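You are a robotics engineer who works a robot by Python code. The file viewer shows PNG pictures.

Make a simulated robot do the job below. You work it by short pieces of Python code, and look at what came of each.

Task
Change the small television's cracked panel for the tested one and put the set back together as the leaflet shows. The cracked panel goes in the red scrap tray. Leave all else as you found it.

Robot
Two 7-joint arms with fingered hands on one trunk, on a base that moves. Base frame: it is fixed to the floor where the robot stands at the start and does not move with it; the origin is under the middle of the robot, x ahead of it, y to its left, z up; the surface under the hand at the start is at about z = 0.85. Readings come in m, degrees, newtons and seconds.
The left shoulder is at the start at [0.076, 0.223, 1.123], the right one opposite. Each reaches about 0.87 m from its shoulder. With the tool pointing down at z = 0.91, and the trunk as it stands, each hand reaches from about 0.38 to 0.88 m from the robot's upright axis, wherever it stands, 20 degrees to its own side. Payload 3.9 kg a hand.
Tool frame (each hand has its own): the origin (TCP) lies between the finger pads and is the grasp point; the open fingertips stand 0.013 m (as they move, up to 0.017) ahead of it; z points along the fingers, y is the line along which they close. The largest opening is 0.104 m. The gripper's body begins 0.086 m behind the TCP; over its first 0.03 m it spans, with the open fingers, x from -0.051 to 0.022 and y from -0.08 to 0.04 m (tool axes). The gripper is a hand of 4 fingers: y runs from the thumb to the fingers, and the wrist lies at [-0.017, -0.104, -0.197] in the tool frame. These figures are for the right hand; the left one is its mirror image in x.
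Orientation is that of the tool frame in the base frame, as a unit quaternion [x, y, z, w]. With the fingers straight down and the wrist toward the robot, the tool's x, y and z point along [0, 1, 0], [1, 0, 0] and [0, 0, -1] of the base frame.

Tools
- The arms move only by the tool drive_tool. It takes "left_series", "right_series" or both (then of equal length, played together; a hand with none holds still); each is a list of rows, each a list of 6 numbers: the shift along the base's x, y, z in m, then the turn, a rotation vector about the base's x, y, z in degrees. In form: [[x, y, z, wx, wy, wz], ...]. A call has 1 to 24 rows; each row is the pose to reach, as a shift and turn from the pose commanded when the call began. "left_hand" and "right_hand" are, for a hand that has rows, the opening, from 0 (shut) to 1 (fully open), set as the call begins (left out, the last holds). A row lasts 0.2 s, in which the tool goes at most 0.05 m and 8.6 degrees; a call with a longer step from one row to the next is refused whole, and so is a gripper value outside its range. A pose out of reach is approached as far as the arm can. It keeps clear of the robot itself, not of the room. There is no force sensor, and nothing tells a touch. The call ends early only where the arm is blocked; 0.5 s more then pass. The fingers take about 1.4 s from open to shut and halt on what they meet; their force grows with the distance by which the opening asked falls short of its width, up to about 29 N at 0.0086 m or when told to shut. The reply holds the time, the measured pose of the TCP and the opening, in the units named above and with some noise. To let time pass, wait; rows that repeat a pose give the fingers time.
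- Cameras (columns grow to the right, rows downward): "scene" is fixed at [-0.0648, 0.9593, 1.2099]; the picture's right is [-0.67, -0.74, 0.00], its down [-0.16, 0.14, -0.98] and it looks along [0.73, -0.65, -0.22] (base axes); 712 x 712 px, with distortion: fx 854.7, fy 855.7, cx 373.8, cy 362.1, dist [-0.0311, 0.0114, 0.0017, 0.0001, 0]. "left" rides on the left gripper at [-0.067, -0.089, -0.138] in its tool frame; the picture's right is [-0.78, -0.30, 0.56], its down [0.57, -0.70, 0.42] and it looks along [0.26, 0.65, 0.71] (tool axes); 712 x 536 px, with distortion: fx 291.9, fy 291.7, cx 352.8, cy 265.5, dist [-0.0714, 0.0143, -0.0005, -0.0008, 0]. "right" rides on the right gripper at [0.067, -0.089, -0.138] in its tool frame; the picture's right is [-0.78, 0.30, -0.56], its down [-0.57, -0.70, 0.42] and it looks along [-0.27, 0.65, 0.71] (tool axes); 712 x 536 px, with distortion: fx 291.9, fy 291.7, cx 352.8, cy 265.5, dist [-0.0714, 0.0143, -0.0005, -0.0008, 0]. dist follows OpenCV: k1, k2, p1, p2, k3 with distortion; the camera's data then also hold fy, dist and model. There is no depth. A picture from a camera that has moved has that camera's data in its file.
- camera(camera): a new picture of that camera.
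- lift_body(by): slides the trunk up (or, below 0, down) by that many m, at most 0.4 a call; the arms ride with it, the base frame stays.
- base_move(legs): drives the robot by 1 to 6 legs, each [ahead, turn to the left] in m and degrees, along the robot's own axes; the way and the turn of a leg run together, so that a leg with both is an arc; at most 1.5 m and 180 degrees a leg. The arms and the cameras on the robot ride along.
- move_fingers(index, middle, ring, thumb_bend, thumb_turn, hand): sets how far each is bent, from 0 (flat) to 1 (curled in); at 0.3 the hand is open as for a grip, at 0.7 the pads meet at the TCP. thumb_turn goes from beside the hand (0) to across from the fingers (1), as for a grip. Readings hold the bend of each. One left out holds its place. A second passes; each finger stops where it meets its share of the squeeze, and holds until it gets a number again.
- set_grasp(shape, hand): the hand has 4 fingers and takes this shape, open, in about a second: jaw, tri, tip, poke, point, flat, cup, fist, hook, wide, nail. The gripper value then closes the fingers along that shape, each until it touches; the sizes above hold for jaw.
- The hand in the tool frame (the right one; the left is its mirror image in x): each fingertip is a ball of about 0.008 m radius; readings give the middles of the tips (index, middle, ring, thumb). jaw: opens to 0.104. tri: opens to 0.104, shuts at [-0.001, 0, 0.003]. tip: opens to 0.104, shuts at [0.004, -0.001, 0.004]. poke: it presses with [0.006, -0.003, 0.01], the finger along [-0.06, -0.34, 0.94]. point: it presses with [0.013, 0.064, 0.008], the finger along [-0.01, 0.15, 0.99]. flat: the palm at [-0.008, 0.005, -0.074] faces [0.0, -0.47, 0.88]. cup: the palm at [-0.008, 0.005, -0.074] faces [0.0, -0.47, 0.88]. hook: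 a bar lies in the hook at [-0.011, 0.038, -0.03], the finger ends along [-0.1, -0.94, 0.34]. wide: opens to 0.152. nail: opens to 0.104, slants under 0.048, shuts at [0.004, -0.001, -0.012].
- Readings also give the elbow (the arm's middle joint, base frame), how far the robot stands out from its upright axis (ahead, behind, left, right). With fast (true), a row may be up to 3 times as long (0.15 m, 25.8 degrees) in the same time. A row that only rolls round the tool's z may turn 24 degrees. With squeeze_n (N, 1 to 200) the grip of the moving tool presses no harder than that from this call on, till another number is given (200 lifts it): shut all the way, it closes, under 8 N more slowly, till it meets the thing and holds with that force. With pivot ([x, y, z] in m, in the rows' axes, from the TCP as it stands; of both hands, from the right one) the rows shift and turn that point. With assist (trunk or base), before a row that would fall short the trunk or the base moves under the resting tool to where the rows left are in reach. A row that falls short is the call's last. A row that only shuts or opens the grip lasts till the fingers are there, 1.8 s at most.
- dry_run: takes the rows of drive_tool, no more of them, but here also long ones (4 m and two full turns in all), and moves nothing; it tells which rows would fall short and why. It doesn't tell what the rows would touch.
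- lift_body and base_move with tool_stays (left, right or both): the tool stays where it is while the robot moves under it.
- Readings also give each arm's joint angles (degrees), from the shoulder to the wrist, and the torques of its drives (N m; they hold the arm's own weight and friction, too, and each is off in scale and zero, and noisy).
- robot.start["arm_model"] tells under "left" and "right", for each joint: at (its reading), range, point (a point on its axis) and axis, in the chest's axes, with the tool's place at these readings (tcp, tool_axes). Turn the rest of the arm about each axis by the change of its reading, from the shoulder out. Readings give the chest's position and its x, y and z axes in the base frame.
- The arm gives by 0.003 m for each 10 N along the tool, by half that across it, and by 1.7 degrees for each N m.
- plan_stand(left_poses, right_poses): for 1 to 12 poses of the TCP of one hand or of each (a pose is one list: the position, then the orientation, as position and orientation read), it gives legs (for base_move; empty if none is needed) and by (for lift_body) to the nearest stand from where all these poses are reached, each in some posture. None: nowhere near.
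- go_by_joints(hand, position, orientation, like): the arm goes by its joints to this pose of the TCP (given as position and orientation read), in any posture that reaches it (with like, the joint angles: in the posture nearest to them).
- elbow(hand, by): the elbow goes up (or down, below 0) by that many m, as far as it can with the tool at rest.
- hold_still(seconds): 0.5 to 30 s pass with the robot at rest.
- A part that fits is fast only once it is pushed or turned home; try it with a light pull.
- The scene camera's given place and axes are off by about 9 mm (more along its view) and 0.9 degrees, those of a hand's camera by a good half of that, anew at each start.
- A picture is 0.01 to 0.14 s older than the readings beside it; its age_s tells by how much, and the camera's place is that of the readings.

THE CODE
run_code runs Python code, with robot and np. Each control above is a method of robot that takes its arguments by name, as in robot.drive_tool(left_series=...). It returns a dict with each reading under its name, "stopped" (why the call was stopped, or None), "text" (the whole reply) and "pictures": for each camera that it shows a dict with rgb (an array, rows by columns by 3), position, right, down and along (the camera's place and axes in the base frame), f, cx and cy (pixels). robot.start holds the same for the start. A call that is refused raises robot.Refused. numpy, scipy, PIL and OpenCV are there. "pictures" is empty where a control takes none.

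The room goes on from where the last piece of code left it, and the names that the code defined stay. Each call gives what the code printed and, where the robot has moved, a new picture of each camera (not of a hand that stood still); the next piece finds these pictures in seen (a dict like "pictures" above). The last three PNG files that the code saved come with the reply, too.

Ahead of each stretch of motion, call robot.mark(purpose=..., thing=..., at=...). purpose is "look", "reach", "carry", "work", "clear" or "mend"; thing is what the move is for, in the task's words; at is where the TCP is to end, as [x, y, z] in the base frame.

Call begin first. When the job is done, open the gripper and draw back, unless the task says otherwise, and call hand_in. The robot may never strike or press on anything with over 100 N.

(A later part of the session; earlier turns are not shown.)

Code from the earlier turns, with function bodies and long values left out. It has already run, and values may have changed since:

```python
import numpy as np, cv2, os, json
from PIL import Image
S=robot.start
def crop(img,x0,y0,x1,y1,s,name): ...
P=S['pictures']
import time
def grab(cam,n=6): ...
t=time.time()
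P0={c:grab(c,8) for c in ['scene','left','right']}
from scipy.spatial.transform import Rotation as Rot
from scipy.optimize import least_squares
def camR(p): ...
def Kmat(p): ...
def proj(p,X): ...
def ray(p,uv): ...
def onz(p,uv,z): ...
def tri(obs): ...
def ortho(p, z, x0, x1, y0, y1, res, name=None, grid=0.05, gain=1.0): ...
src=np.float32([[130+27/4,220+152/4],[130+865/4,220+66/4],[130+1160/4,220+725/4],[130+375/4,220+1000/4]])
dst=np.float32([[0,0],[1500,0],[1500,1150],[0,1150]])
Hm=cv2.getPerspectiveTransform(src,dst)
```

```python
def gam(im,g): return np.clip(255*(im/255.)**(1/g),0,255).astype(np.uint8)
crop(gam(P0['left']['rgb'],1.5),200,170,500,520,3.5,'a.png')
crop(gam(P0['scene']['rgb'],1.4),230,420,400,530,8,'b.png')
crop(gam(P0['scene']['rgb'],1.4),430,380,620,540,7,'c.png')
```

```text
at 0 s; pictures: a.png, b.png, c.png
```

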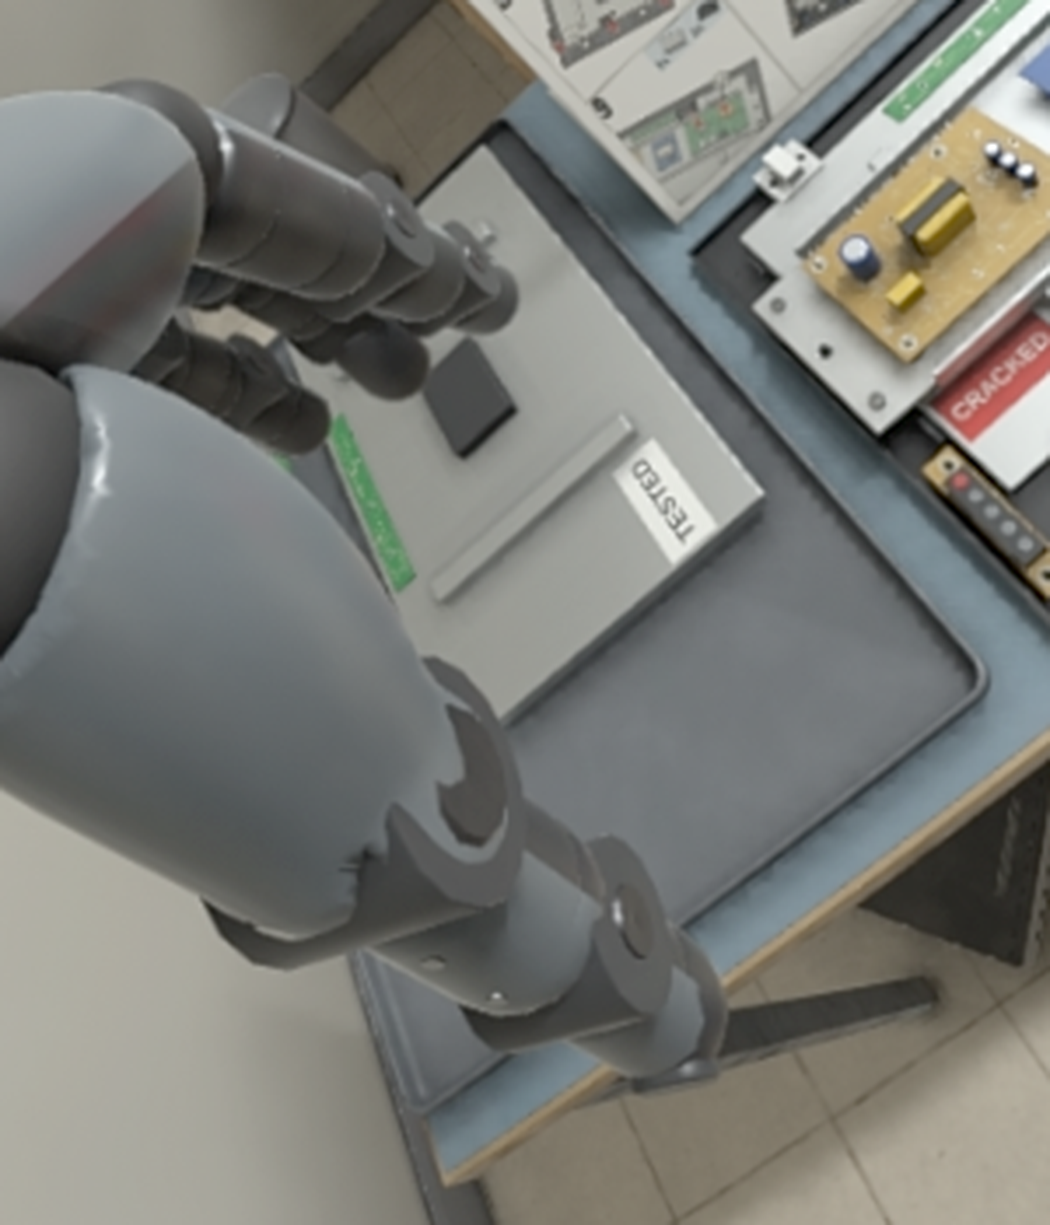

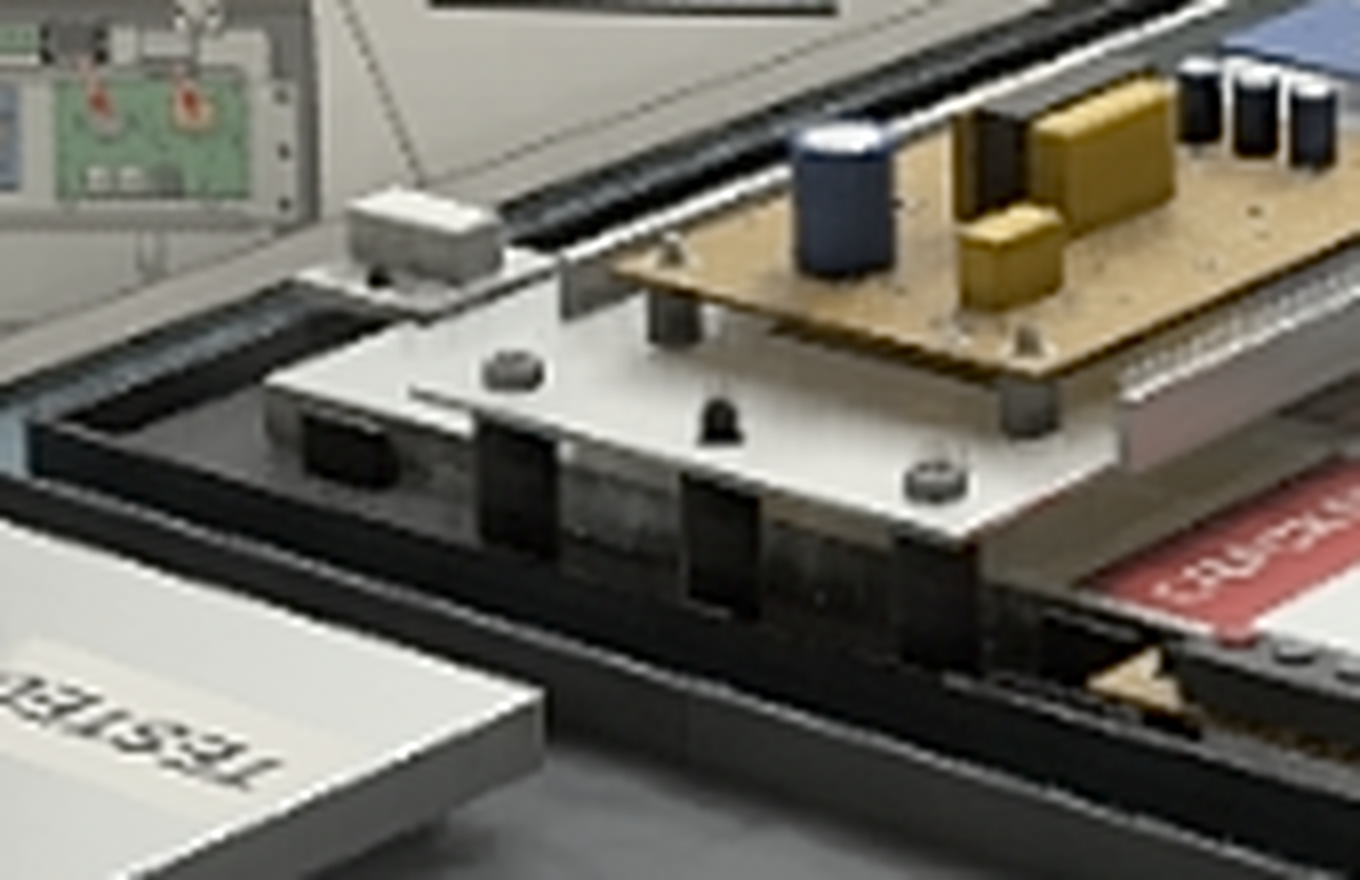

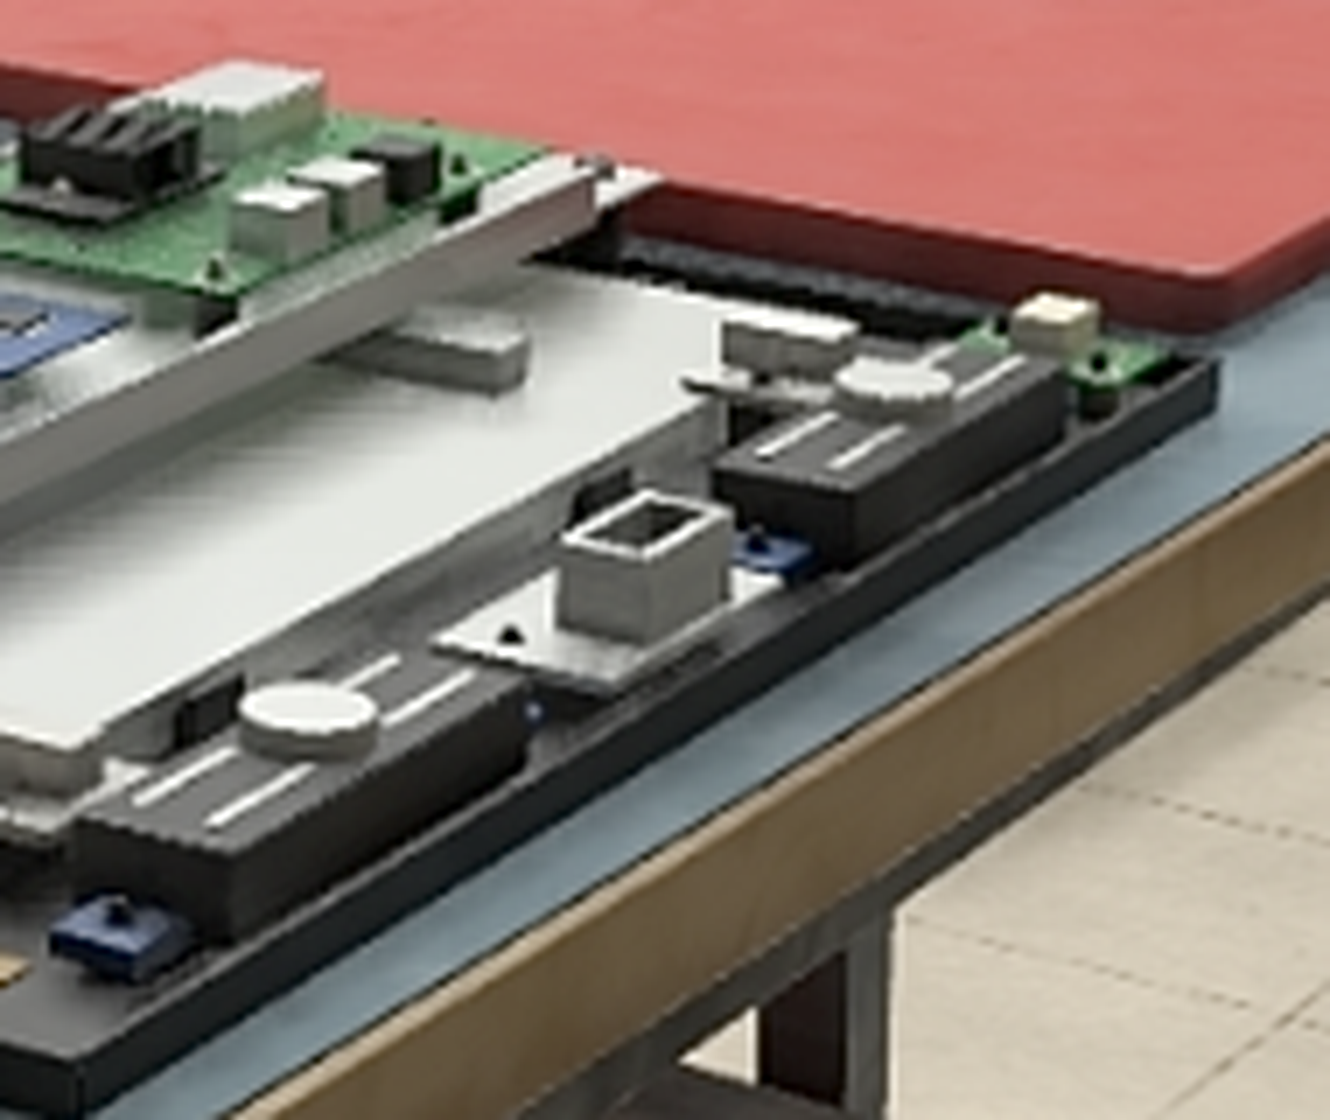

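```python
def L_(x,y): return (380+x/4-.5,70+y/4-.5)
def R_(x,y): return (0+x/3.5-.5,30+y/3.5-.5)
def S_(x,y): return (220+x/3.5-.5,370+y/3.5-.5)
l,r,s=P0['left'],P0['right'],P0['scene']
pts={
 'scrLF':[(l,L_(168,748)),(r,R_(163,73)),(s,S_(260,333))],
 'scrLN':[(l,L_(282,858)),(s,S_(444,382))],
 'scrRF':[(l,L_(818,133)),(r,R_(1135,642))],
 'scrRN':[(l,L_(1010,180)),(r,R_(1093,776))],
 'dowL':[(l,L_(223,801)),(r,R_(62,118)),(s,S_(349,356))],
 'dowR':[(l,L_(909,155)),(r,R_(1115,706))],
 'frFL':[(l,L_(68,690)),(r,R_(314,33)),(s,S_(50,360))],
 'frNL':[(l,L_(513,1140)),(s,S_(773,570))],
 'frFR':[(l,L_(668,115)),(r,R_(1174,562))],
 'frNR':[(r,R_(1005,1108)),(s,S_(1344,213))],
 'spkR':[(l,L_(1157,461)),(r,R_(765,924)),(s,S_(1181,224))],
 'cap':[(l,L_(257,686)),(r,R_(225,108)),(s,S_(403,236))],
}
for k,o in pts.items():
    X,e=tri(o); print(k,np.round(X,4),e)
AM=S['arm_model']
def fk(hand,q):
    m=AM[hand]; R=np.eye(3); t=np.zeros(3); P=[]
    for i in range(7):
        a=np.array(m['axis'][i]);a=a/np.linalg.norm(a); p=np.array(m['point'][i])
        P.append(R@p+t)
        Ri=Rot.from_rotvec(a*np.radians(q[i]-m['at'][i])).as_matrix()
        t=t+R@(p-Ri@p); R=R@Ri
    return R@np.array(m['tcp'])+t, R@np.array(m['tool_axes']).T, np.array(P)
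print(fk('left',AM['left']['at']))
print([x for x in dir(robot) if not x.startswith('_')])
```

```text
scrLF [0.6949 0.4044 0.8864] [array([ 0.5, -1. ]), array([-2.3,  4.2]), array([-3.4, -3.1])]
scrLN [0.6126 0.3909 0.8852] [array([0.6, 0.2]), array([-0.8, -0.4])]
scrRF [0.762  0.0186 0.8923] [array([-0.6, -1.7]), array([-1.5,  1.3])]
scrRN [0.684  0.0041 0.8908] [array([-1. , -1.9]), array([-1.7,  1.7])]
dowL [0.6552 0.3973 0.8861] [array([ 0. , -1.4]), array([-2.8,  3.8]), array([-2.6, -2.1])]
dowR [0.723  0.0112 0.8914] [array([-0.7, -1.7]), array([-1.5,  1.4])]
frFL [0.7803 0.4327 0.8624] [array([ 1.1, -0.8]), array([-2.2,  3.9]), array([-4.1, -4.1])]
frNL [0.4778 0.3807 0.8627] [array([-0.7, -0.2]), array([0.9, 0.2])]
frFR [0.8535 0.0211 0.8687] [array([-0.6, -2.1]), array([-1.8,  1.5])]
frNR [ 0.5611 -0.0331  0.864 ] [array([ 0.1, -1.3]), array([1.2, 0.4])]
spkR [0.5611 0.0712 0.8814] [array([-4.9, -1.5]), array([-1.4,  1.5]), array([3.1, 0.2])]
cap [0.675  0.3576 0.9142] [array([-0.3, -0.6]), array([-1.3,  4.7]), array([-2.1, -2.9])]
(array([0.455 , 0.4373, 0.0806]), array([[ 0.e+00,  1.e+00,  1.e-04],
       [ 1.e+00,  0.e+00,  1.e-04],
       [ 1.e-04,  1.e-04, -1.e+00]]), array([[ 6.980e-02,  1.534e-01,  1.000e-04],
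       [ 7.540e-02,  2.227e-01,  8.000e-04],
       [ 8.330e-02,  3.090e-01, -1.700e-03],
       [ 1.215e-01,  5.094e-01,  1.440e-02],
       [ 1.950e-01,  4.922e-01,  9.860e-02],
       [ 3.505e-01,  4.541e-01,  2.771e-01],
       [ 3.836e-01,  4.541e-01,  2.332e-01]]))
['Refused', 'start']
at 0 s; pictures: none, as the robot has not moved
```

```python
RD=np.array([[0,1,0],[1,0,0],[0,0,-1.]])  # columns: tool x,y,z, fingers down, wrist toward the robot
def Rz(a): return Rot.from_euler('z',a,degrees=True).as_matrix()
def down(yaw): return Rz(yaw)@RD
def ik(hand,p,R,base,q0=None,tries=6,cz=1.1225,seed=0):
    Rb=Rz(base[2]); pl=Rb.T@(np.array(p)-np.array([base[0],base[1],cz])); Rl=Rb.T@R
    rg=np.array(AM[hand]['range']); lo,hi=rg[:,0]+3,rg[:,1]-3
    rng=np.random.default_rng(seed); best=None
    for k in range(tries):
        q=np.clip(np.array(q0 if q0 is not None else AM[hand]['at'],float)+(rng.normal(0,35,7) if k else 0),lo+.1,hi-.1)
        qs=q.copy()
        def f(q):
            a,b,_=fk(hand,q); return np.r_[(a-pl)*100,Rot.from_matrix(b@Rl.T).as_rotvec()*20,(q-qs)*1e-4]
        s_=least_squares(f,q,bounds=(lo,hi),max_nfev=40)
        e=np.linalg.norm(s_.fun[:6])
        if best is None or e<best[0]: best=(e,s_.x)
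        if e<0.02: break
    return best
t=time.time()
for base in [(0.12,0.17,5),(0.14,0.17,10)]:
    print(base)
    for nm,hand,p in [('holder','left',(0.72,0.77,1.0)),('scrRF','left',(0.762,0.019,1.0)),('scrLN','left',(0.613,0.39,1.0)),('red','right',(0.78,-0.19,0.89)),('clipNL','left',(0.55,0.32,0.89))]:
        print(nm,[y for y in range(-120,91,30) if ik(hand,p,down(y),base,tries=2)[0]<0.05])
print(time.time()-t)
# leaflet corners
print(tri([(l,(292,125)),(s,(136.5,257.5))]), tri([(r,(100+1362/4,155/4)),(s,(346,236))]), tri([(l,L_(55,655)),(r,R_(381,35)),(s,(223.5,470))]), tri([(l,L_(650,100)),(r,R_(1187,552))]))
```

```text
(0.12, 0.17, 5)
holder [-30, 0, 30, 60, 90]
scrRF [-60, -30, 0, 30]
scrLN [-120, -90, -60, -30, 0, 30, 60, 90]
red [-120, -90, -60, -30, 0]
clipNL [-120, -90, -60, -30, 0, 60]
(0.14, 0.17, 10)
holder [-30, 0, 30, 60, 90]
scrRF [-60, -30, 0, 30]
scrLN [-120, -90, -60, -30, 0, 30, 60, 90]
red [-120, -90, -60, -30, 0]
clipNL [-120, -90, -60, -30, 0, 60]
4.435563802719116
(array([0.96182236, 0.45233375, 1.11286525]), [array([4.2, 2.3]), array([-3.6, -6.2])]) (array([1.030774  , 0.03650691, 1.11707025]), [array([-3.6,  5. ]), array([-0.7, -5.1])]) (array([0.80947799, 0.42950505, 0.85776777]), [array([ 1.2, -0.4]), array([-1.7,  4. ]), array([-4.4, -4.7])]) (array([0.87012141, 0.01765073, 0.8676386 ]), [array([-0.5, -1.6]), array([-1.4,  1.1])])
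at 0 s; pictures: none, as the robot has not moved
```

```python
print(onz(l,(200+470/3.5,170+1210/3.5),0.0), onz(l,(200+330/3.5,170+115/3.5),0.0), onz(l,(200+450/3.5,170+10/3.5),0.0))
print(onz(r,(160,517),0.15),onz(r,(60,500),0.15),onz(l,(675,470),0.15))
ortho(P0['left'],0.0,-0.5,2.2,-1,2.5,0.003,'a.png',0.25)
```

```text
[0.40992558 1.4256062  0.        ] [2.62775769 1.15637904 0.        ] [2.63138901 0.74317359 0.        ]
[ 0.26687987 -0.11882443  0.15      ] [0.23437344 0.10615428 0.15      ] [0.19232622 0.2085764  0.15      ]
at 0 s; pictures: a.png
```

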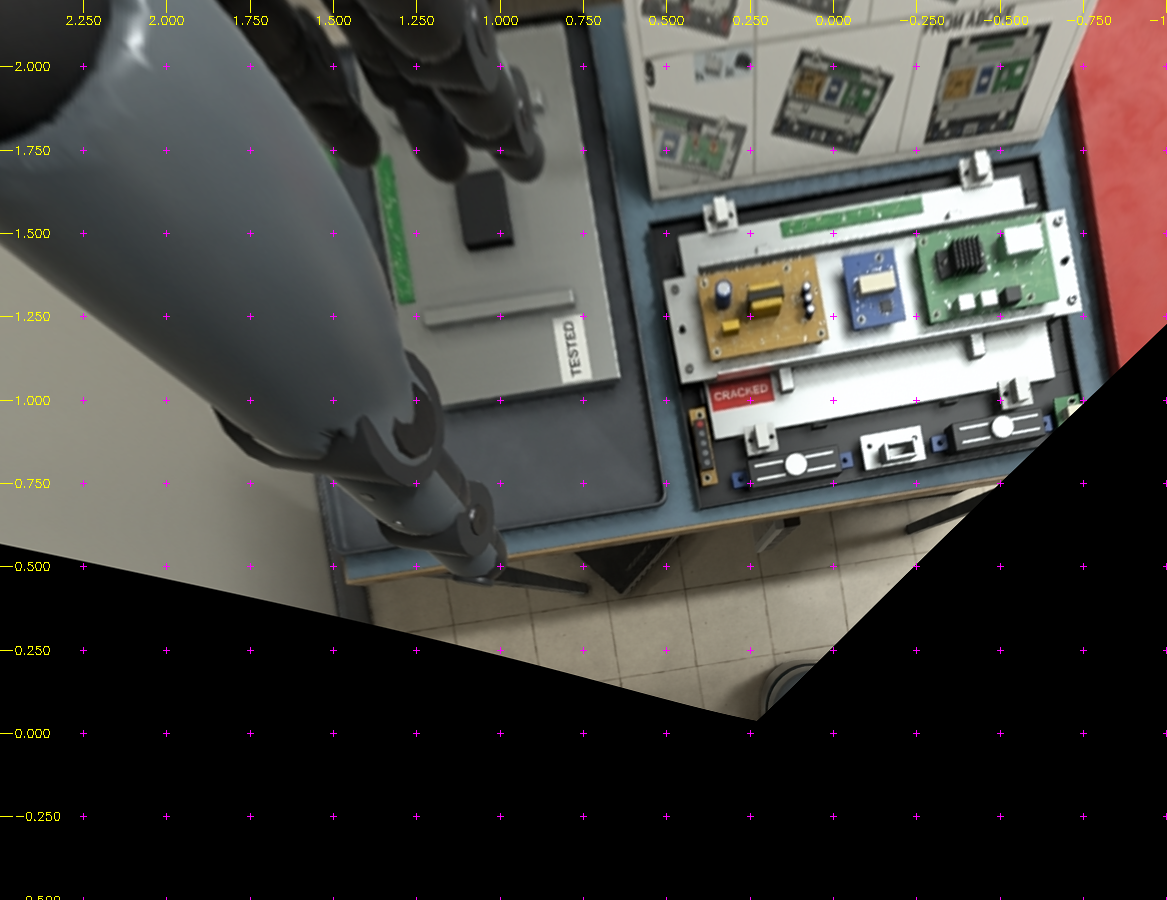

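```python
robot.mark(purpose="reach",thing="screwdriver and television (working stand)",at=[0.535,0.646,1.203])
st=robot.base_move(legs=[[0.04,66],[0.14,0],[0.04,-61]])
print(st['text'])
P1={c:grab(c,4) for c in ['left','right']}
ortho(P1['left'],0.865,0.4,1.05,0.3,1.0,0.0007,'a.png',0.05,1.3)
```

```text
time_s: 7.4
left_position: [0.5376, 0.6437, 1.2032]
left_orientation: [0.68, 0.733, 0.0, 0.0]
left_width: 0.1041
left_shape: jaw
left_bend: [0.3, 0.3, 0.3, 0.3, 0.98]
left_fingertips: [[-0.0121, 0.0597, 0.0035], [0.0106, 0.0601, 0.0036], [0.0348, 0.0592, 0.0005], [-0.0001, -0.0596, 0.0005]]
left_joint angles: [15.8, 87.5, 33.3, 111.8, 89.9, -102.3, 24.5]
left_joint torques: [7.98, 11.82, 6.67, -0.71, -0.84, 0.74, 0.07]
left_elbow: [0.2004, 0.6939, 1.1371]
right_position: [0.6211, 0.2022, 1.0783]
right_orientation: [0.68, 0.733, 0.001, 0.001]
right_width: 0.1039
right_shape: jaw
right_bend: [0.3, 0.3, 0.3, 0.3, 0.98]
right_fingertips: [[0.0116, 0.0595, 0.0034], [-0.0107, 0.0593, 0.0044], [-0.0344, 0.0604, 0.0004], [0.0001, -0.0603, 0.0017]]
right_joint angles: [89.8, 53.0, -54.6, 106.2, -109.9, 95.5, -111.5]
right_joint torques: [16.38, 4.93, 9.28, -2.25, -0.18, -0.3, 0.01]
right_elbow: [0.4796, -0.1534, 1.2015]
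trunk travel left (down, up): [-0.575, 0.365]
robot x, y, heading: [0.1183, 0.1757, 4.3]
stands out: [0.582, 0.235, 0.576, 0.423]
chest position: [0.1161, 0.1737, 1.1215]
chest axes: [[0.9972, 0.0746, -0.0004], [-0.0746, 0.9972, 0.0], [0.0004, 0.0, 1.0]]
at 7 s; pictures: scene, right, left, a.png
```

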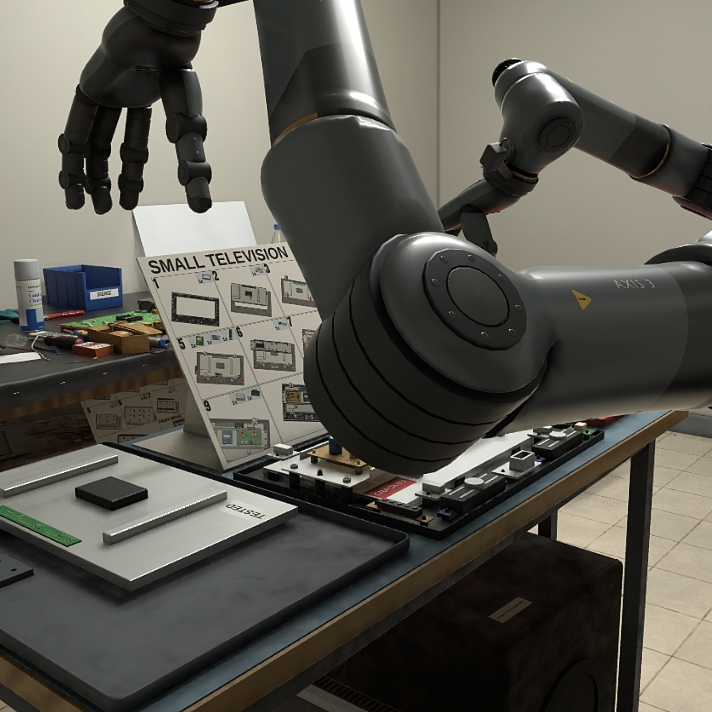

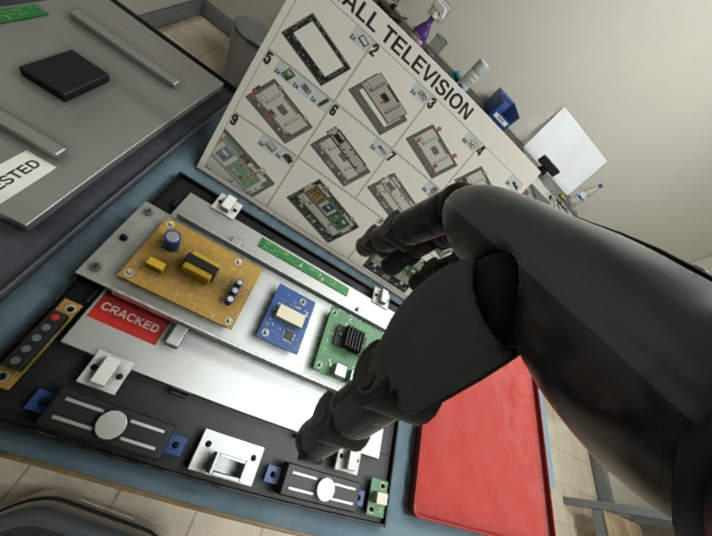

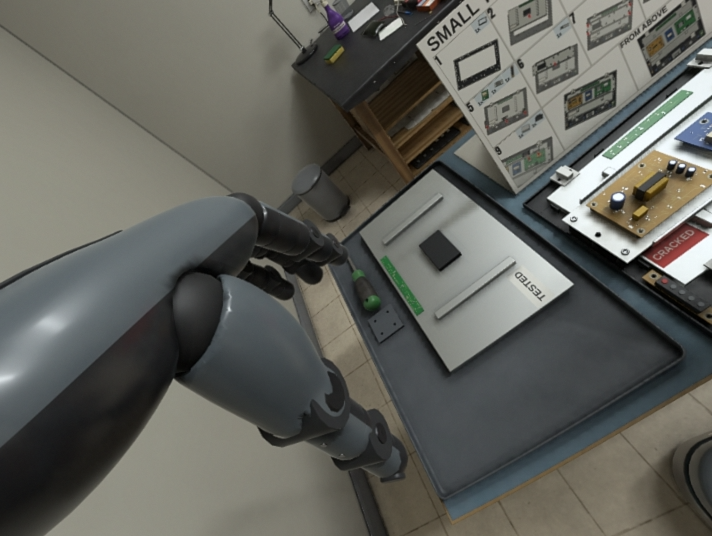

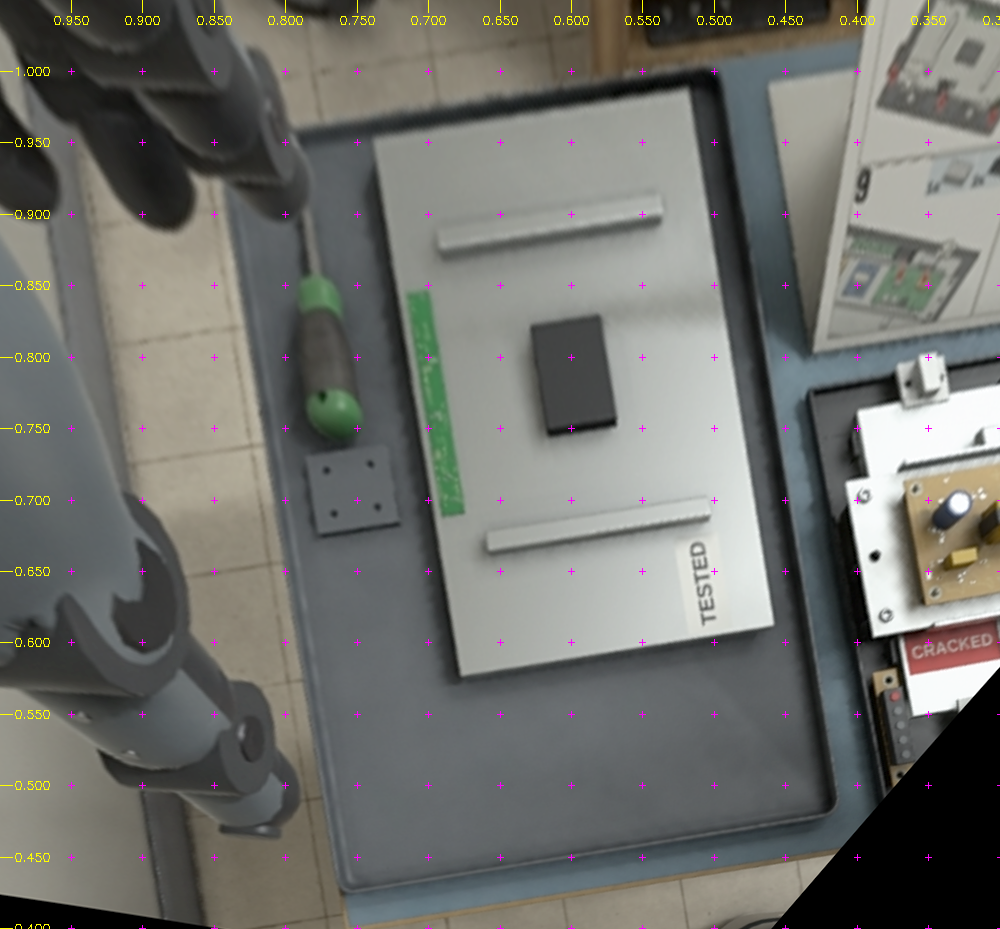

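```python
crop(gam(P1['left']['rgb'],1.4),320,230,440,360,9,'a.png')
crop(gam(P1['right']['rgb'],1.1),190,0,540,270,4,'b.png')
crop(gam(P1['right']['rgb'],1.3),0,160,260,470,4,'c.png')
```

```text
at 7 s; pictures: a.png, b.png, c.png
```

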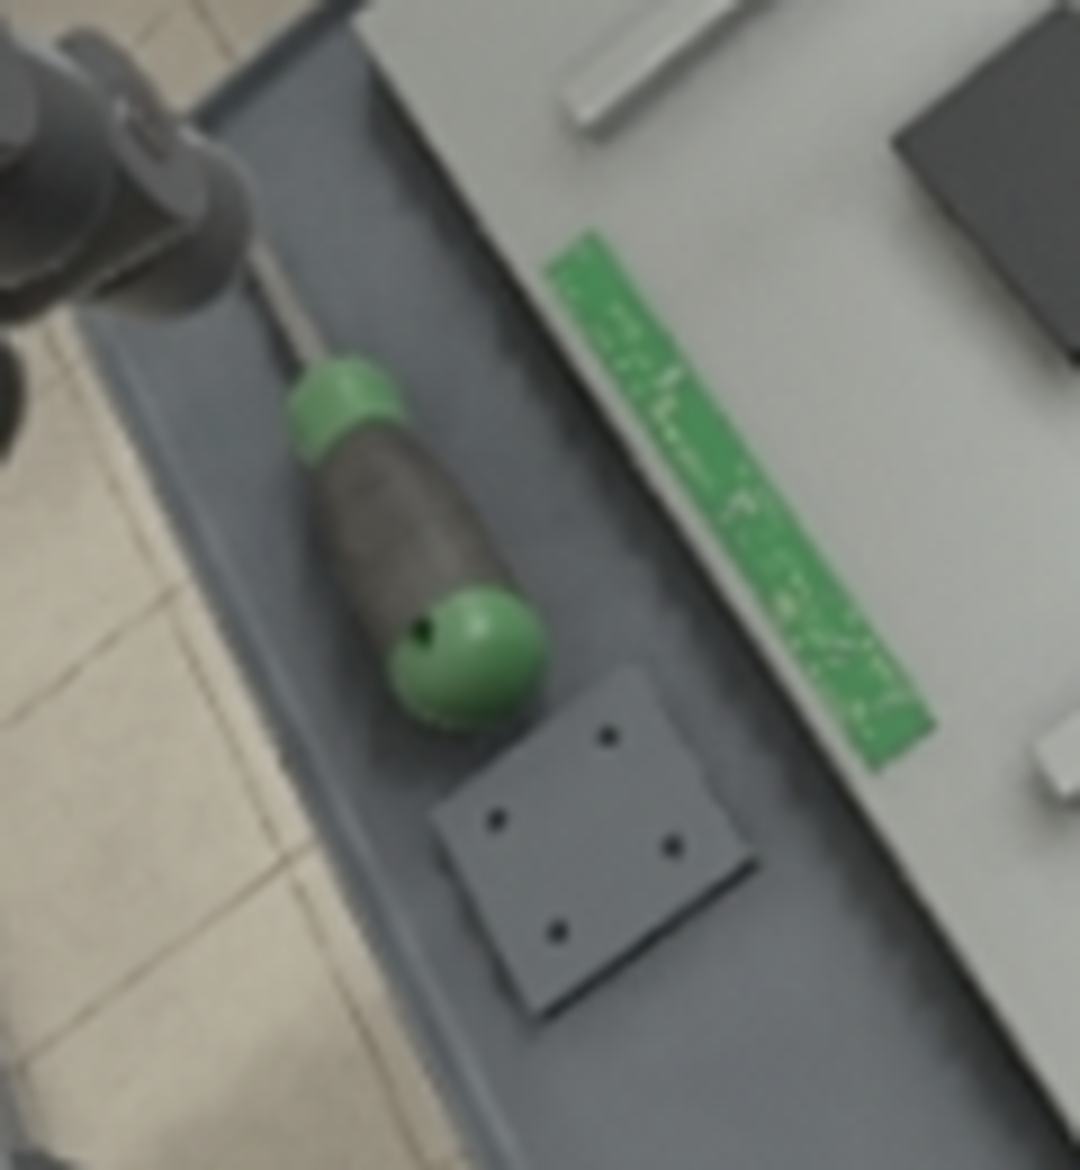

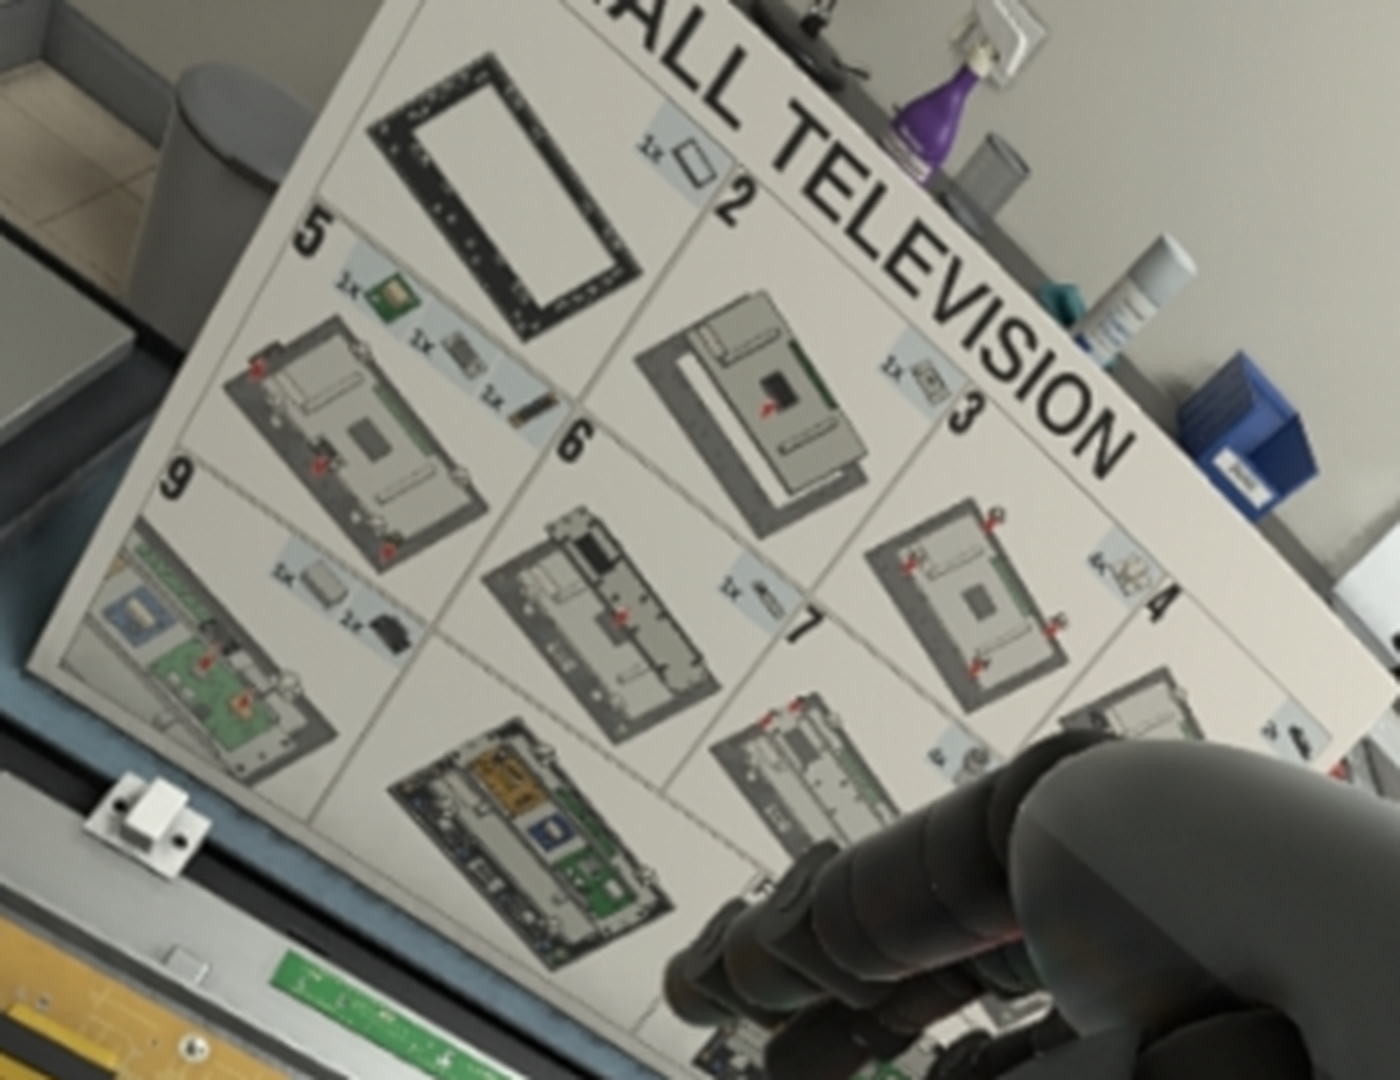

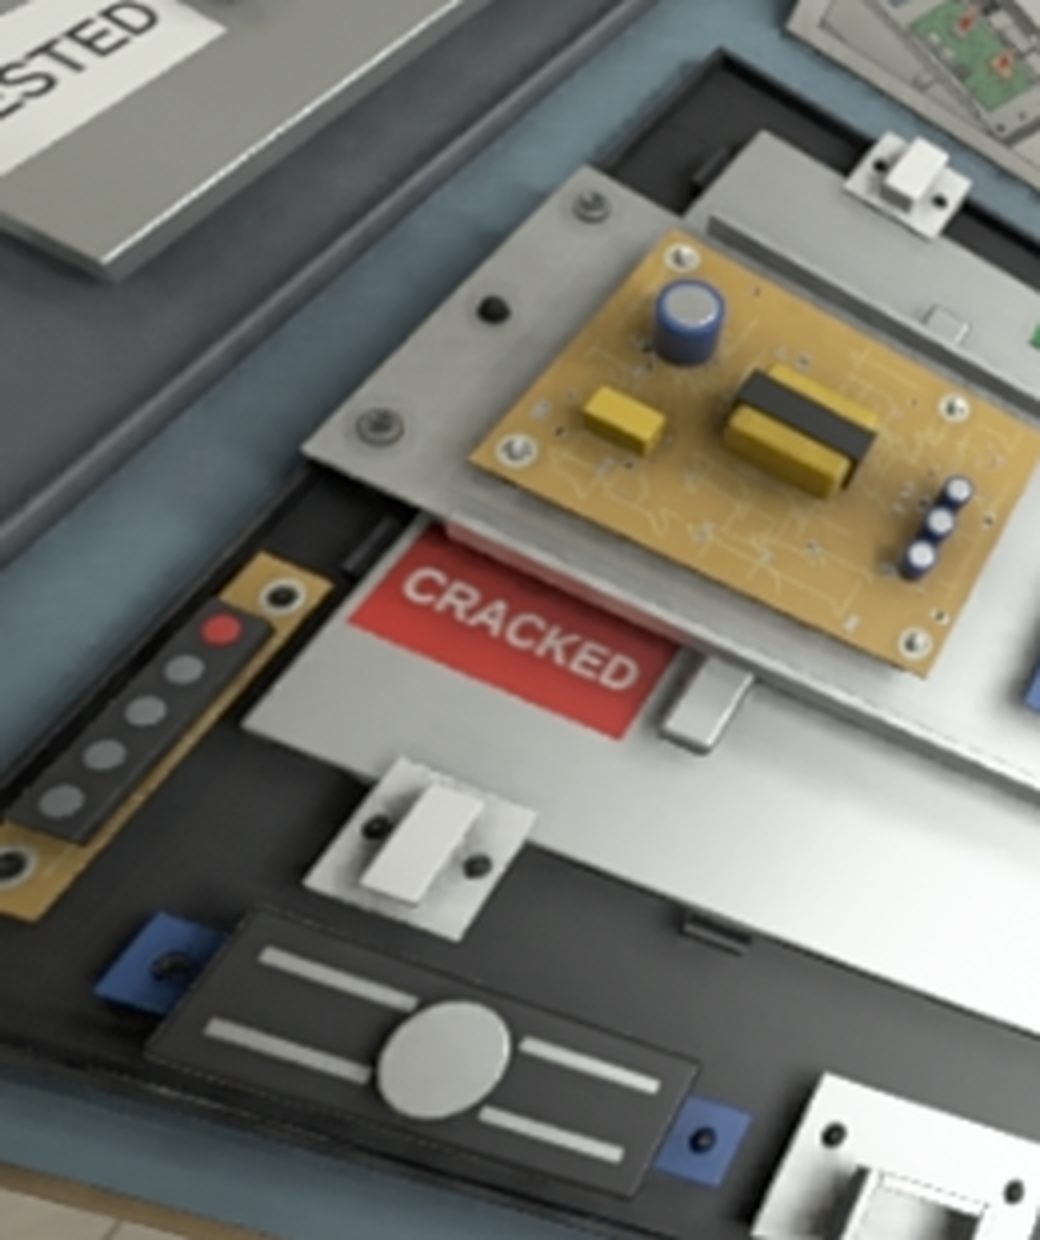

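```python
import datetime
for i in range(4):
    rr=robot.camera(camera='left'); p=rr['pictures']['left']
    print(p['position'],p['right'],p['along'],rr.get('left_position'),rr.get('left_orientation'))
print(rr.keys()); print(rr['text'])
print(open('now.json').read()[:1500])
```

```text
[0.4548 0.5718 1.341 ] [-0.2368 -0.7966 -0.5562] [ 0.626   0.3128 -0.7144] None None
[0.4548 0.5718 1.341 ] [-0.2368 -0.7966 -0.5562] [ 0.626   0.3128 -0.7144] None None
[0.4548 0.5718 1.341 ] [-0.2368 -0.7966 -0.5562] [ 0.626   0.3128 -0.7144] None None
[0.4548 0.5718 1.341 ] [-0.2368 -0.7966 -0.5562] [ 0.626   0.3128 -0.7144] None None
dict_keys(['stopped', 'text', 'taken', 'pictures'])
taken
{"scene": "pics/035_scene", "right": "pics/035_right", "left": "pics/035_left"}
at 7 s; pictures: none, as the robot has not moved
```

```python
from scipy.sparse import lil_matrix
V={}   # name -> raw picture (with 'cam')
def addview(name,p,cam):
    p=dict(p); p['cam']=cam; p['gray']=cv2.cvtColor(p.get('f32',p['rgb']).astype(np.float32),cv2.COLOR_RGB2GRAY); V[name]=p; return p
addview('s0',P0['scene'],'scene');addview('l0',P0['left'],'left');addview('r0',P0['right'],'right');addview('l1',P1['left'],'left');addview('r1',P1['right'],'right')
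DEL={c:np.zeros(6) for c in ['scene','left','right']}; VD={}
def orthon(R):
    u,_,vt=np.linalg.svd(R); return u@vt
def corr(p,d=None,vd=None):
    d=DEL[p['cam']] if d is None else d
    if vd is not None: d=d+vd
    R=orthon(camR(p)); q=dict(p)
    q['position']=p['position']+R.T@d[:3]
    R2=Rot.from_rotvec(d[3:]).as_matrix()@R
    q['right'],q['down'],q['along']=R2
    return q
def C(n): return corr(V[n],None,VD.get(n))
def basis(n):
    n=np.array(n,float); n/=np.linalg.norm(n); e1=np.array([0,-1.,0]); e1-=n*(e1@n); e1/=np.linalg.norm(e1); return e1,np.cross(e1,n)
def patch(p,X,n,half,res,key='gray'):
    e1,e2=basis(n); k=int(round(half/res)); g=np.arange(-k,k+1)*res
    G=X+g[None,:,None]*e1+g[:,None,None]*e2
    uv=proj(p,G).astype(np.float32); h,w=p['gray'].shape
    ok=(uv[...,0].min()>1)&(uv[...,0].max()<w-2)&(uv[...,1].min()>1)&(uv[...,1].max()<h-2)
    return cv2.remap(p[key],uv[...,0],uv[...,1],cv2.INTER_CUBIC),ok
def match(pr,p,X,n,half,srch,res,blur):
    T,ok=patch(pr,X,n,half,res); I,ok2=patch(p,X,n,half+srch,res)
    _,ok3=patch(p,X,n,half,res*4)
    if not(ok and ok3): return None
    T=cv2.GaussianBlur(T,(0,0),blur/res); I=cv2.GaussianBlur(I,(0,0),blur/res)
    M=cv2.matchTemplate(I,T,cv2.TM_CCOEFF_NORMED); _,mx,_,(i,j)=cv2.minMaxLoc(M)
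    if i in(0,M.shape[1]-1) or j in (0,M.shape[0]-1): return None
    di=0.5*(M[j,i-1]-M[j,i+1])/(M[j,i-1]-2*M[j,i]+M[j,i+1]); dj=0.5*(M[j-1,i]-M[j+1,i])/(M[j-1,i]-2*M[j,i]+M[j+1,i])
    e1,e2=basis(n); c=(M.shape[0]-1)/2
    return proj(p,X+e1*(i+di-c)*res+e2*(j+dj-c)*res),mx
F={}  # name -> dict(X,n,half,ref,obs{view:uv},auto)
def addfeat(name,ref,uv,X0,n,half):
    p=C(ref); d=ray(p,uv)[0]; n=np.array(n,float); X=p['position']+d*((np.array(X0)-p['position'])@n)/(d@n)
    F[name]=dict(X=X,n=n,half=half,ref=ref,obs={ref:np.array(uv,float)},auto=True)
def track(views,srch=0.012,thr=0.85,names=None):
    cnt={v:0 for v in views}; Cs={v:C(v) for v in V}
    for k,f in F.items():
        if not f['auto'] or (names is not None and k not in names): continue
        pr=Cs[f['ref']]; d=ray(pr,f['obs'][f['ref']])[0]; X=pr['position']+d*((f['X']-pr['position'])@f['n'])/(d@f['n'])
        for v in views:
            if v==f['ref'] or v in f.get('skip',()): continue
            m=match(pr,Cs[v],X,f['n'],f['half'],srch,0.0005,0.0008)
            if m is not None and m[1]>thr: f['obs'][v]=m[0]; cnt[v]+=1
            else: f['obs'].pop(v,None)
    return cnt
def BA(verbose=True,sp=0.0004,sr=0.08):
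    names=[k for k,f in F.items() if len(f['obs'])>=2]; cams=list(DEL); vs=[v for v in V if V[v]['cam']!='scene' and any(v in F[k]['obs'] for k in names)]
    x0=np.r_[np.concatenate([DEL[c] for c in cams]),np.concatenate([VD.get(v,np.zeros(6)) for v in vs]),np.concatenate([F[k]['X'] for k in names])]
    o=18+6*len(vs); per={v:([i for i,k in enumerate(names) if v in F[k]['obs']]) for v in V}; per={v:i for v,i in per.items() if i}
    UV={v:np.array([F[names[i]]['obs'][v] for i in per[v]]) for v in per}
    sig=np.r_[[0.007]*3,[np.radians(.7)]*3,([0.004]*3+[np.radians(.4)]*3)*2,([sp]*3+[np.radians(sr)]*3)*len(vs)]
    def res(x,raw=False):
        X=x[o:].reshape(-1,3); out=[]
        for v in per:
            ci=cams.index(V[v]['cam']); vd=x[18+6*vs.index(v):24+6*vs.index(v)] if v in vs else None
            e=proj(corr(V[v],x[6*ci:6*ci+6],vd),X[per[v]])-UV[v]
            if not raw:
                e=e/0.35; m=np.linalg.norm(e,axis=1,keepdims=True)+1e-9; e=e*np.sqrt(4*np.log1p(m*m/4))/m
            out.append(e.ravel())
        if raw: return out
        return np.r_[np.concatenate(out),x[:o]/sig]
    x=x0.copy(); lam=1e-4
    for it in range(30):
        r0=res(x); J=np.zeros((len(r0),len(x)))
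        for j in range(o):
            y=x.copy(); y[j]+=1e-6; J[:,j]=(res(y)-r0)/1e-6
        pid=np.concatenate([np.repeat(per[v],2) for v in per])
        for a in range(3):
            y=x.copy(); y[o+a::3]+=1e-6; dr=(res(y)-r0)/1e-6; J[np.arange(len(pid)),o+3*pid+a]=dr[:len(pid)]
        H=J.T@J; g=J.T@r0
        for k_ in range(12):
            dx=-np.linalg.solve(H+lam*np.diag(np.diag(H))+np.eye(len(x))*1e-3,g)
            if (res(x+dx)**2).sum()<(r0**2).sum(): lam/=10; break
            lam*=10
        else: break
        x=x+dx
        if np.abs(dx[:o]).max()<2e-6: break
    for i,c in enumerate(cams): DEL[c]=x[6*i:6*i+6]
    for i,v in enumerate(vs): VD[v]=x[18+6*i:24+6*i]
    for i,k in enumerate(names): F[k]['X']=x[o+3*i:o+3*i+3]
    sd=np.sqrt(np.diag(np.linalg.inv(H+np.eye(len(x))*1e-3)))
    if verbose:
        for i,c in enumerate(cams): print(c,np.round(DEL[c][:3]*1e3,1),np.round(np.degrees(DEL[c][3:]),2),'sd',np.round(sd[6*i:6*i+3]*1e3,1),np.round(np.degrees(sd[6*i+3:6*i+6]),2))
        for v,e in zip(per,res(x,True)): print(v,len(e)//2,'med px %.2f'%np.median(np.linalg.norm(e.reshape(-1,2),axis=1)),(np.round(VD[v][:3]*1e3,1),np.round(np.degrees(VD[v][3:]),2)) if v in VD else '')
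# seed with hand-picked points
for k,o_ in pts.items():
    F[k]=dict(X=tri(o_)[0],auto=False,obs={('l0' if p is l else 'r0' if p is r else 's0'):np.array(uv) for p,uv in o_})
def R1(x,y): return np.array([x/4-.5,160+y/4-.5])
F['scrLF']['obs']['r1']=R1(591,204);F['scrLN']['obs']['r1']=R1(380,424);F['dowL']['obs']['r1']=R1(492,308);F['frFL']['obs']['r1']=R1(723,48);F['cap']['obs']['r1']=R1(691,303)
BA()
Lc=[tri([(C('l0'),(292,125)),(C('s0'),(136.5,257.5))])[0],tri([(C('r0'),(100+1362/4,155/4)),(C('s0'),(346,236))])[0],tri([(C('l0'),L_(55,655)),(C('r0'),R_(381,35)),(C('s0'),(223.5,470))])[0],tri([(C('l0'),L_(650,100)),(C('r0'),R_(1187,552))])[0]]
Lc=np.array(Lc); print(Lc); nL=np.linalg.svd(Lc-Lc.mean(0))[2][2]; nL*=np.sign(nL[2]); print(nL)
```

```text
scene [  2.   -4.2 -14.7] [-0.47 -0.13 -1.36] sd [3.8 5.6 4.8] [0.33 0.22 0.32]
left [ 1.4 -2.3  4.3] [-0.25  0.01  0.18] sd [2.9 3.  2.9] [0.27 0.27 0.22]
right [ 0.7  1.4 -0.9] [-0.08  0.42  0.04] sd [3.1 3.  3. ] [0.28 0.28 0.21]
s0 8 med px 0.14 
l0 11 med px 0.15 (array([ 0., -0.,  0.]), array([-0.01,  0.  ,  0.01]))
r0 10 med px 0.19 (array([-0. , -0.1, -0.1]), array([-0.06,  0.05, -0.01]))
r1 5 med px 0.33 (array([0. , 0.2, 0.1]), array([ 0.06, -0.04,  0.01]))
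[[0.94664933 0.45019121 1.12831897]
 [1.00865179 0.04055051 1.12825578]
 [0.80374386 0.42771122 0.86971256]
 [0.86683596 0.02060538 0.87208142]]
[-0.86294878 -0.13079288  0.48807031]
at 7 s; pictures: none, as the robot has not moved
```

```python
def autofeat(prefix,ref,X0,n,halfw,halfh,half,N,rot=None,mind=0.02):
    # pick corners inside a rectangle (centre X0, axes along the set) of the plane
    p=C(ref); e1,e2=basis(n); res=0.0005; H_=max(halfw,halfh)*1.3
    im,_=patch(p,np.array(X0),n,H_,res); k=(im.shape[0]-1)//2
    g=(np.arange(-k,k+1))*res; G=np.array(X0)+g[None,:,None]*e1+g[:,None,None]*e2
    av=np.array([-np.sin(np.radians(10)),np.cos(np.radians(10)),0]); au=np.cross(av,np.array(n)); 
    m=((np.abs((G-X0)@av)<halfw)&(np.abs((G-X0)@au)<halfh)).astype(np.uint8)
    c=cv2.goodFeaturesToTrack(cv2.GaussianBlur(im,(0,0),2),N,0.02,mind/res,mask=m,blockSize=21)
    for i,(a,b) in enumerate(c[:,0].astype(int)):
        addfeat('%s%d'%(prefix,i),ref,proj(p,G[b,a]),X0,n,half)
autofeat('lf','l0',Lc.mean(0),nL,0.19,0.125,0.018,60,mind=0.025)
UP=np.array([0,0,1.])
def hand_feat(name,ref,uv,z,half): addfeat(name,ref,uv,[0,0,z],UP,half)
hand_feat('crk1','r1',R1(440,600),0.874,0.009);hand_feat('crk2','r1',R1(590,680),0.874,0.009)
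hand_feat('spkL','r1',R1(445,1060),0.880,0.014)
for nm,xy in dict(pb1=(681,256),pb2=(517,449),pb3=(954,407),pb4=(914,640)).items(): hand_feat(nm,'r1',R1(*xy),0.897,0.006)
hand_feat('tst1','l1',(523,279),0.88,0.012);hand_feat('tst2','l1',(538,294),0.88,0.012)
hand_feat('gs1','l1',(386,261),0.88,0.012);hand_feat('gs2','l1',(418,309),0.88,0.012)
hand_feat('key1','r1',R1(183,668),0.876,0.010)
for it in range(3):
    print(track(list(V),0.012 if it==0 else 0.005,0.85)); BA(it==2)
for k in F:
    if not k.startswith('lf'): print(k,np.round(F[k]['X'],4),list(F[k]['obs']))
```

```text
{'s0': 62, 'l0': 6, 'r0': 31, 'l1': 33, 'r1': 43}
{'s0': 62, 'l0': 5, 'r0': 31, 'l1': 34, 'r1': 42}
{'s0': 62, 'l0': 5, 'r0': 31, 'l1': 34, 'r1': 42}
scene [  3.1  -6.1 -20.8] [-0.28 -0.03 -1.09] sd [3.  3.9 3. ] [0.23 0.15 0.17]
left [ 1.3 -1.9  5.7] [-0.36 -0.27  0.25] sd [2.7 2.7 2.6] [0.22 0.15 0.18]
right [ 1.9  1.6 -0.3] [0.08 0.17 0.12] sd [2.9 2.8 2.8] [0.19 0.22 0.16]
s0 70 med px 0.03 
l0 75 med px 0.05 (array([-0.1, -0.1,  0.2]), array([-0.01,  0.02,  0.03]))
r0 41 med px 0.03 (array([-0.1, -0. , -0.1]), array([-0.02,  0.05, -0.01]))
l1 38 med px 0.03 (array([ 0.1,  0.1, -0.1]), array([-0.  , -0.03, -0.02]))
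r1 50 med px 0.03 (array([0.1, 0. , 0.1]), array([ 0.03, -0.05,  0.01]))
scrLF [0.6937 0.4008 0.8929] ['l0', 'r0', 's0', 'r1']
scrLN [0.6153 0.3865 0.892 ] ['l0', 's0', 'r1']
scrRF [0.7628 0.0169 0.8936] ['l0', 'r0']
scrRN [0.6852 0.0023 0.8919] ['l0', 'r0']
dowL [0.6543 0.3935 0.8922] ['l0', 'r0', 's0', 'r1']
dowR [0.7241 0.0094 0.8926] ['l0', 'r0']
frFL [0.7795 0.4297 0.8692] ['l0', 'r0', 's0', 'r1']
frNL [0.482  0.3752 0.8654] ['l0', 's0']
frFR [0.8536 0.0195 0.8706] ['l0', 'r0']
frNR [ 0.5553 -0.0337  0.8701] ['r0', 's0']
spkR [0.5592 0.0693 0.887 ] ['l0', 'r0', 's0']
cap [0.6734 0.3543 0.9212] ['l0', 'r0', 's0', 'r1']
crk1 [0.5956 0.3523 0.8721] ['r1', 'l0', 'l1']
crk2 [0.5997 0.3136 0.8725] ['r1', 'r0']
spkL [0.5208 0.2789 0.8848] ['r1', 'l0']
pb1 [0.6944 0.3766 0.897 ] ['r1']
pb2 [0.6265 0.3635 0.897 ] ['r1']
pb3 [0.7093 0.2944 0.897 ] ['r1']
pb4 [0.6458 0.2605 0.897 ] ['r1']
tst1 [0.6531 0.5078 0.8812] ['l1', 's0', 'l0']
tst2 [0.6223 0.5038 0.8809] ['l1', 's0', 'l0']
gs1 [0.823  0.6935 0.881 ] ['l1', 'r1']
gs2 [0.6938 0.6735 0.8812] ['l1', 's0', 'l0']
key1 [0.5537 0.3788 0.876 ] ['r1']
at 7 s; pictures: none, as the robot has not moved
```

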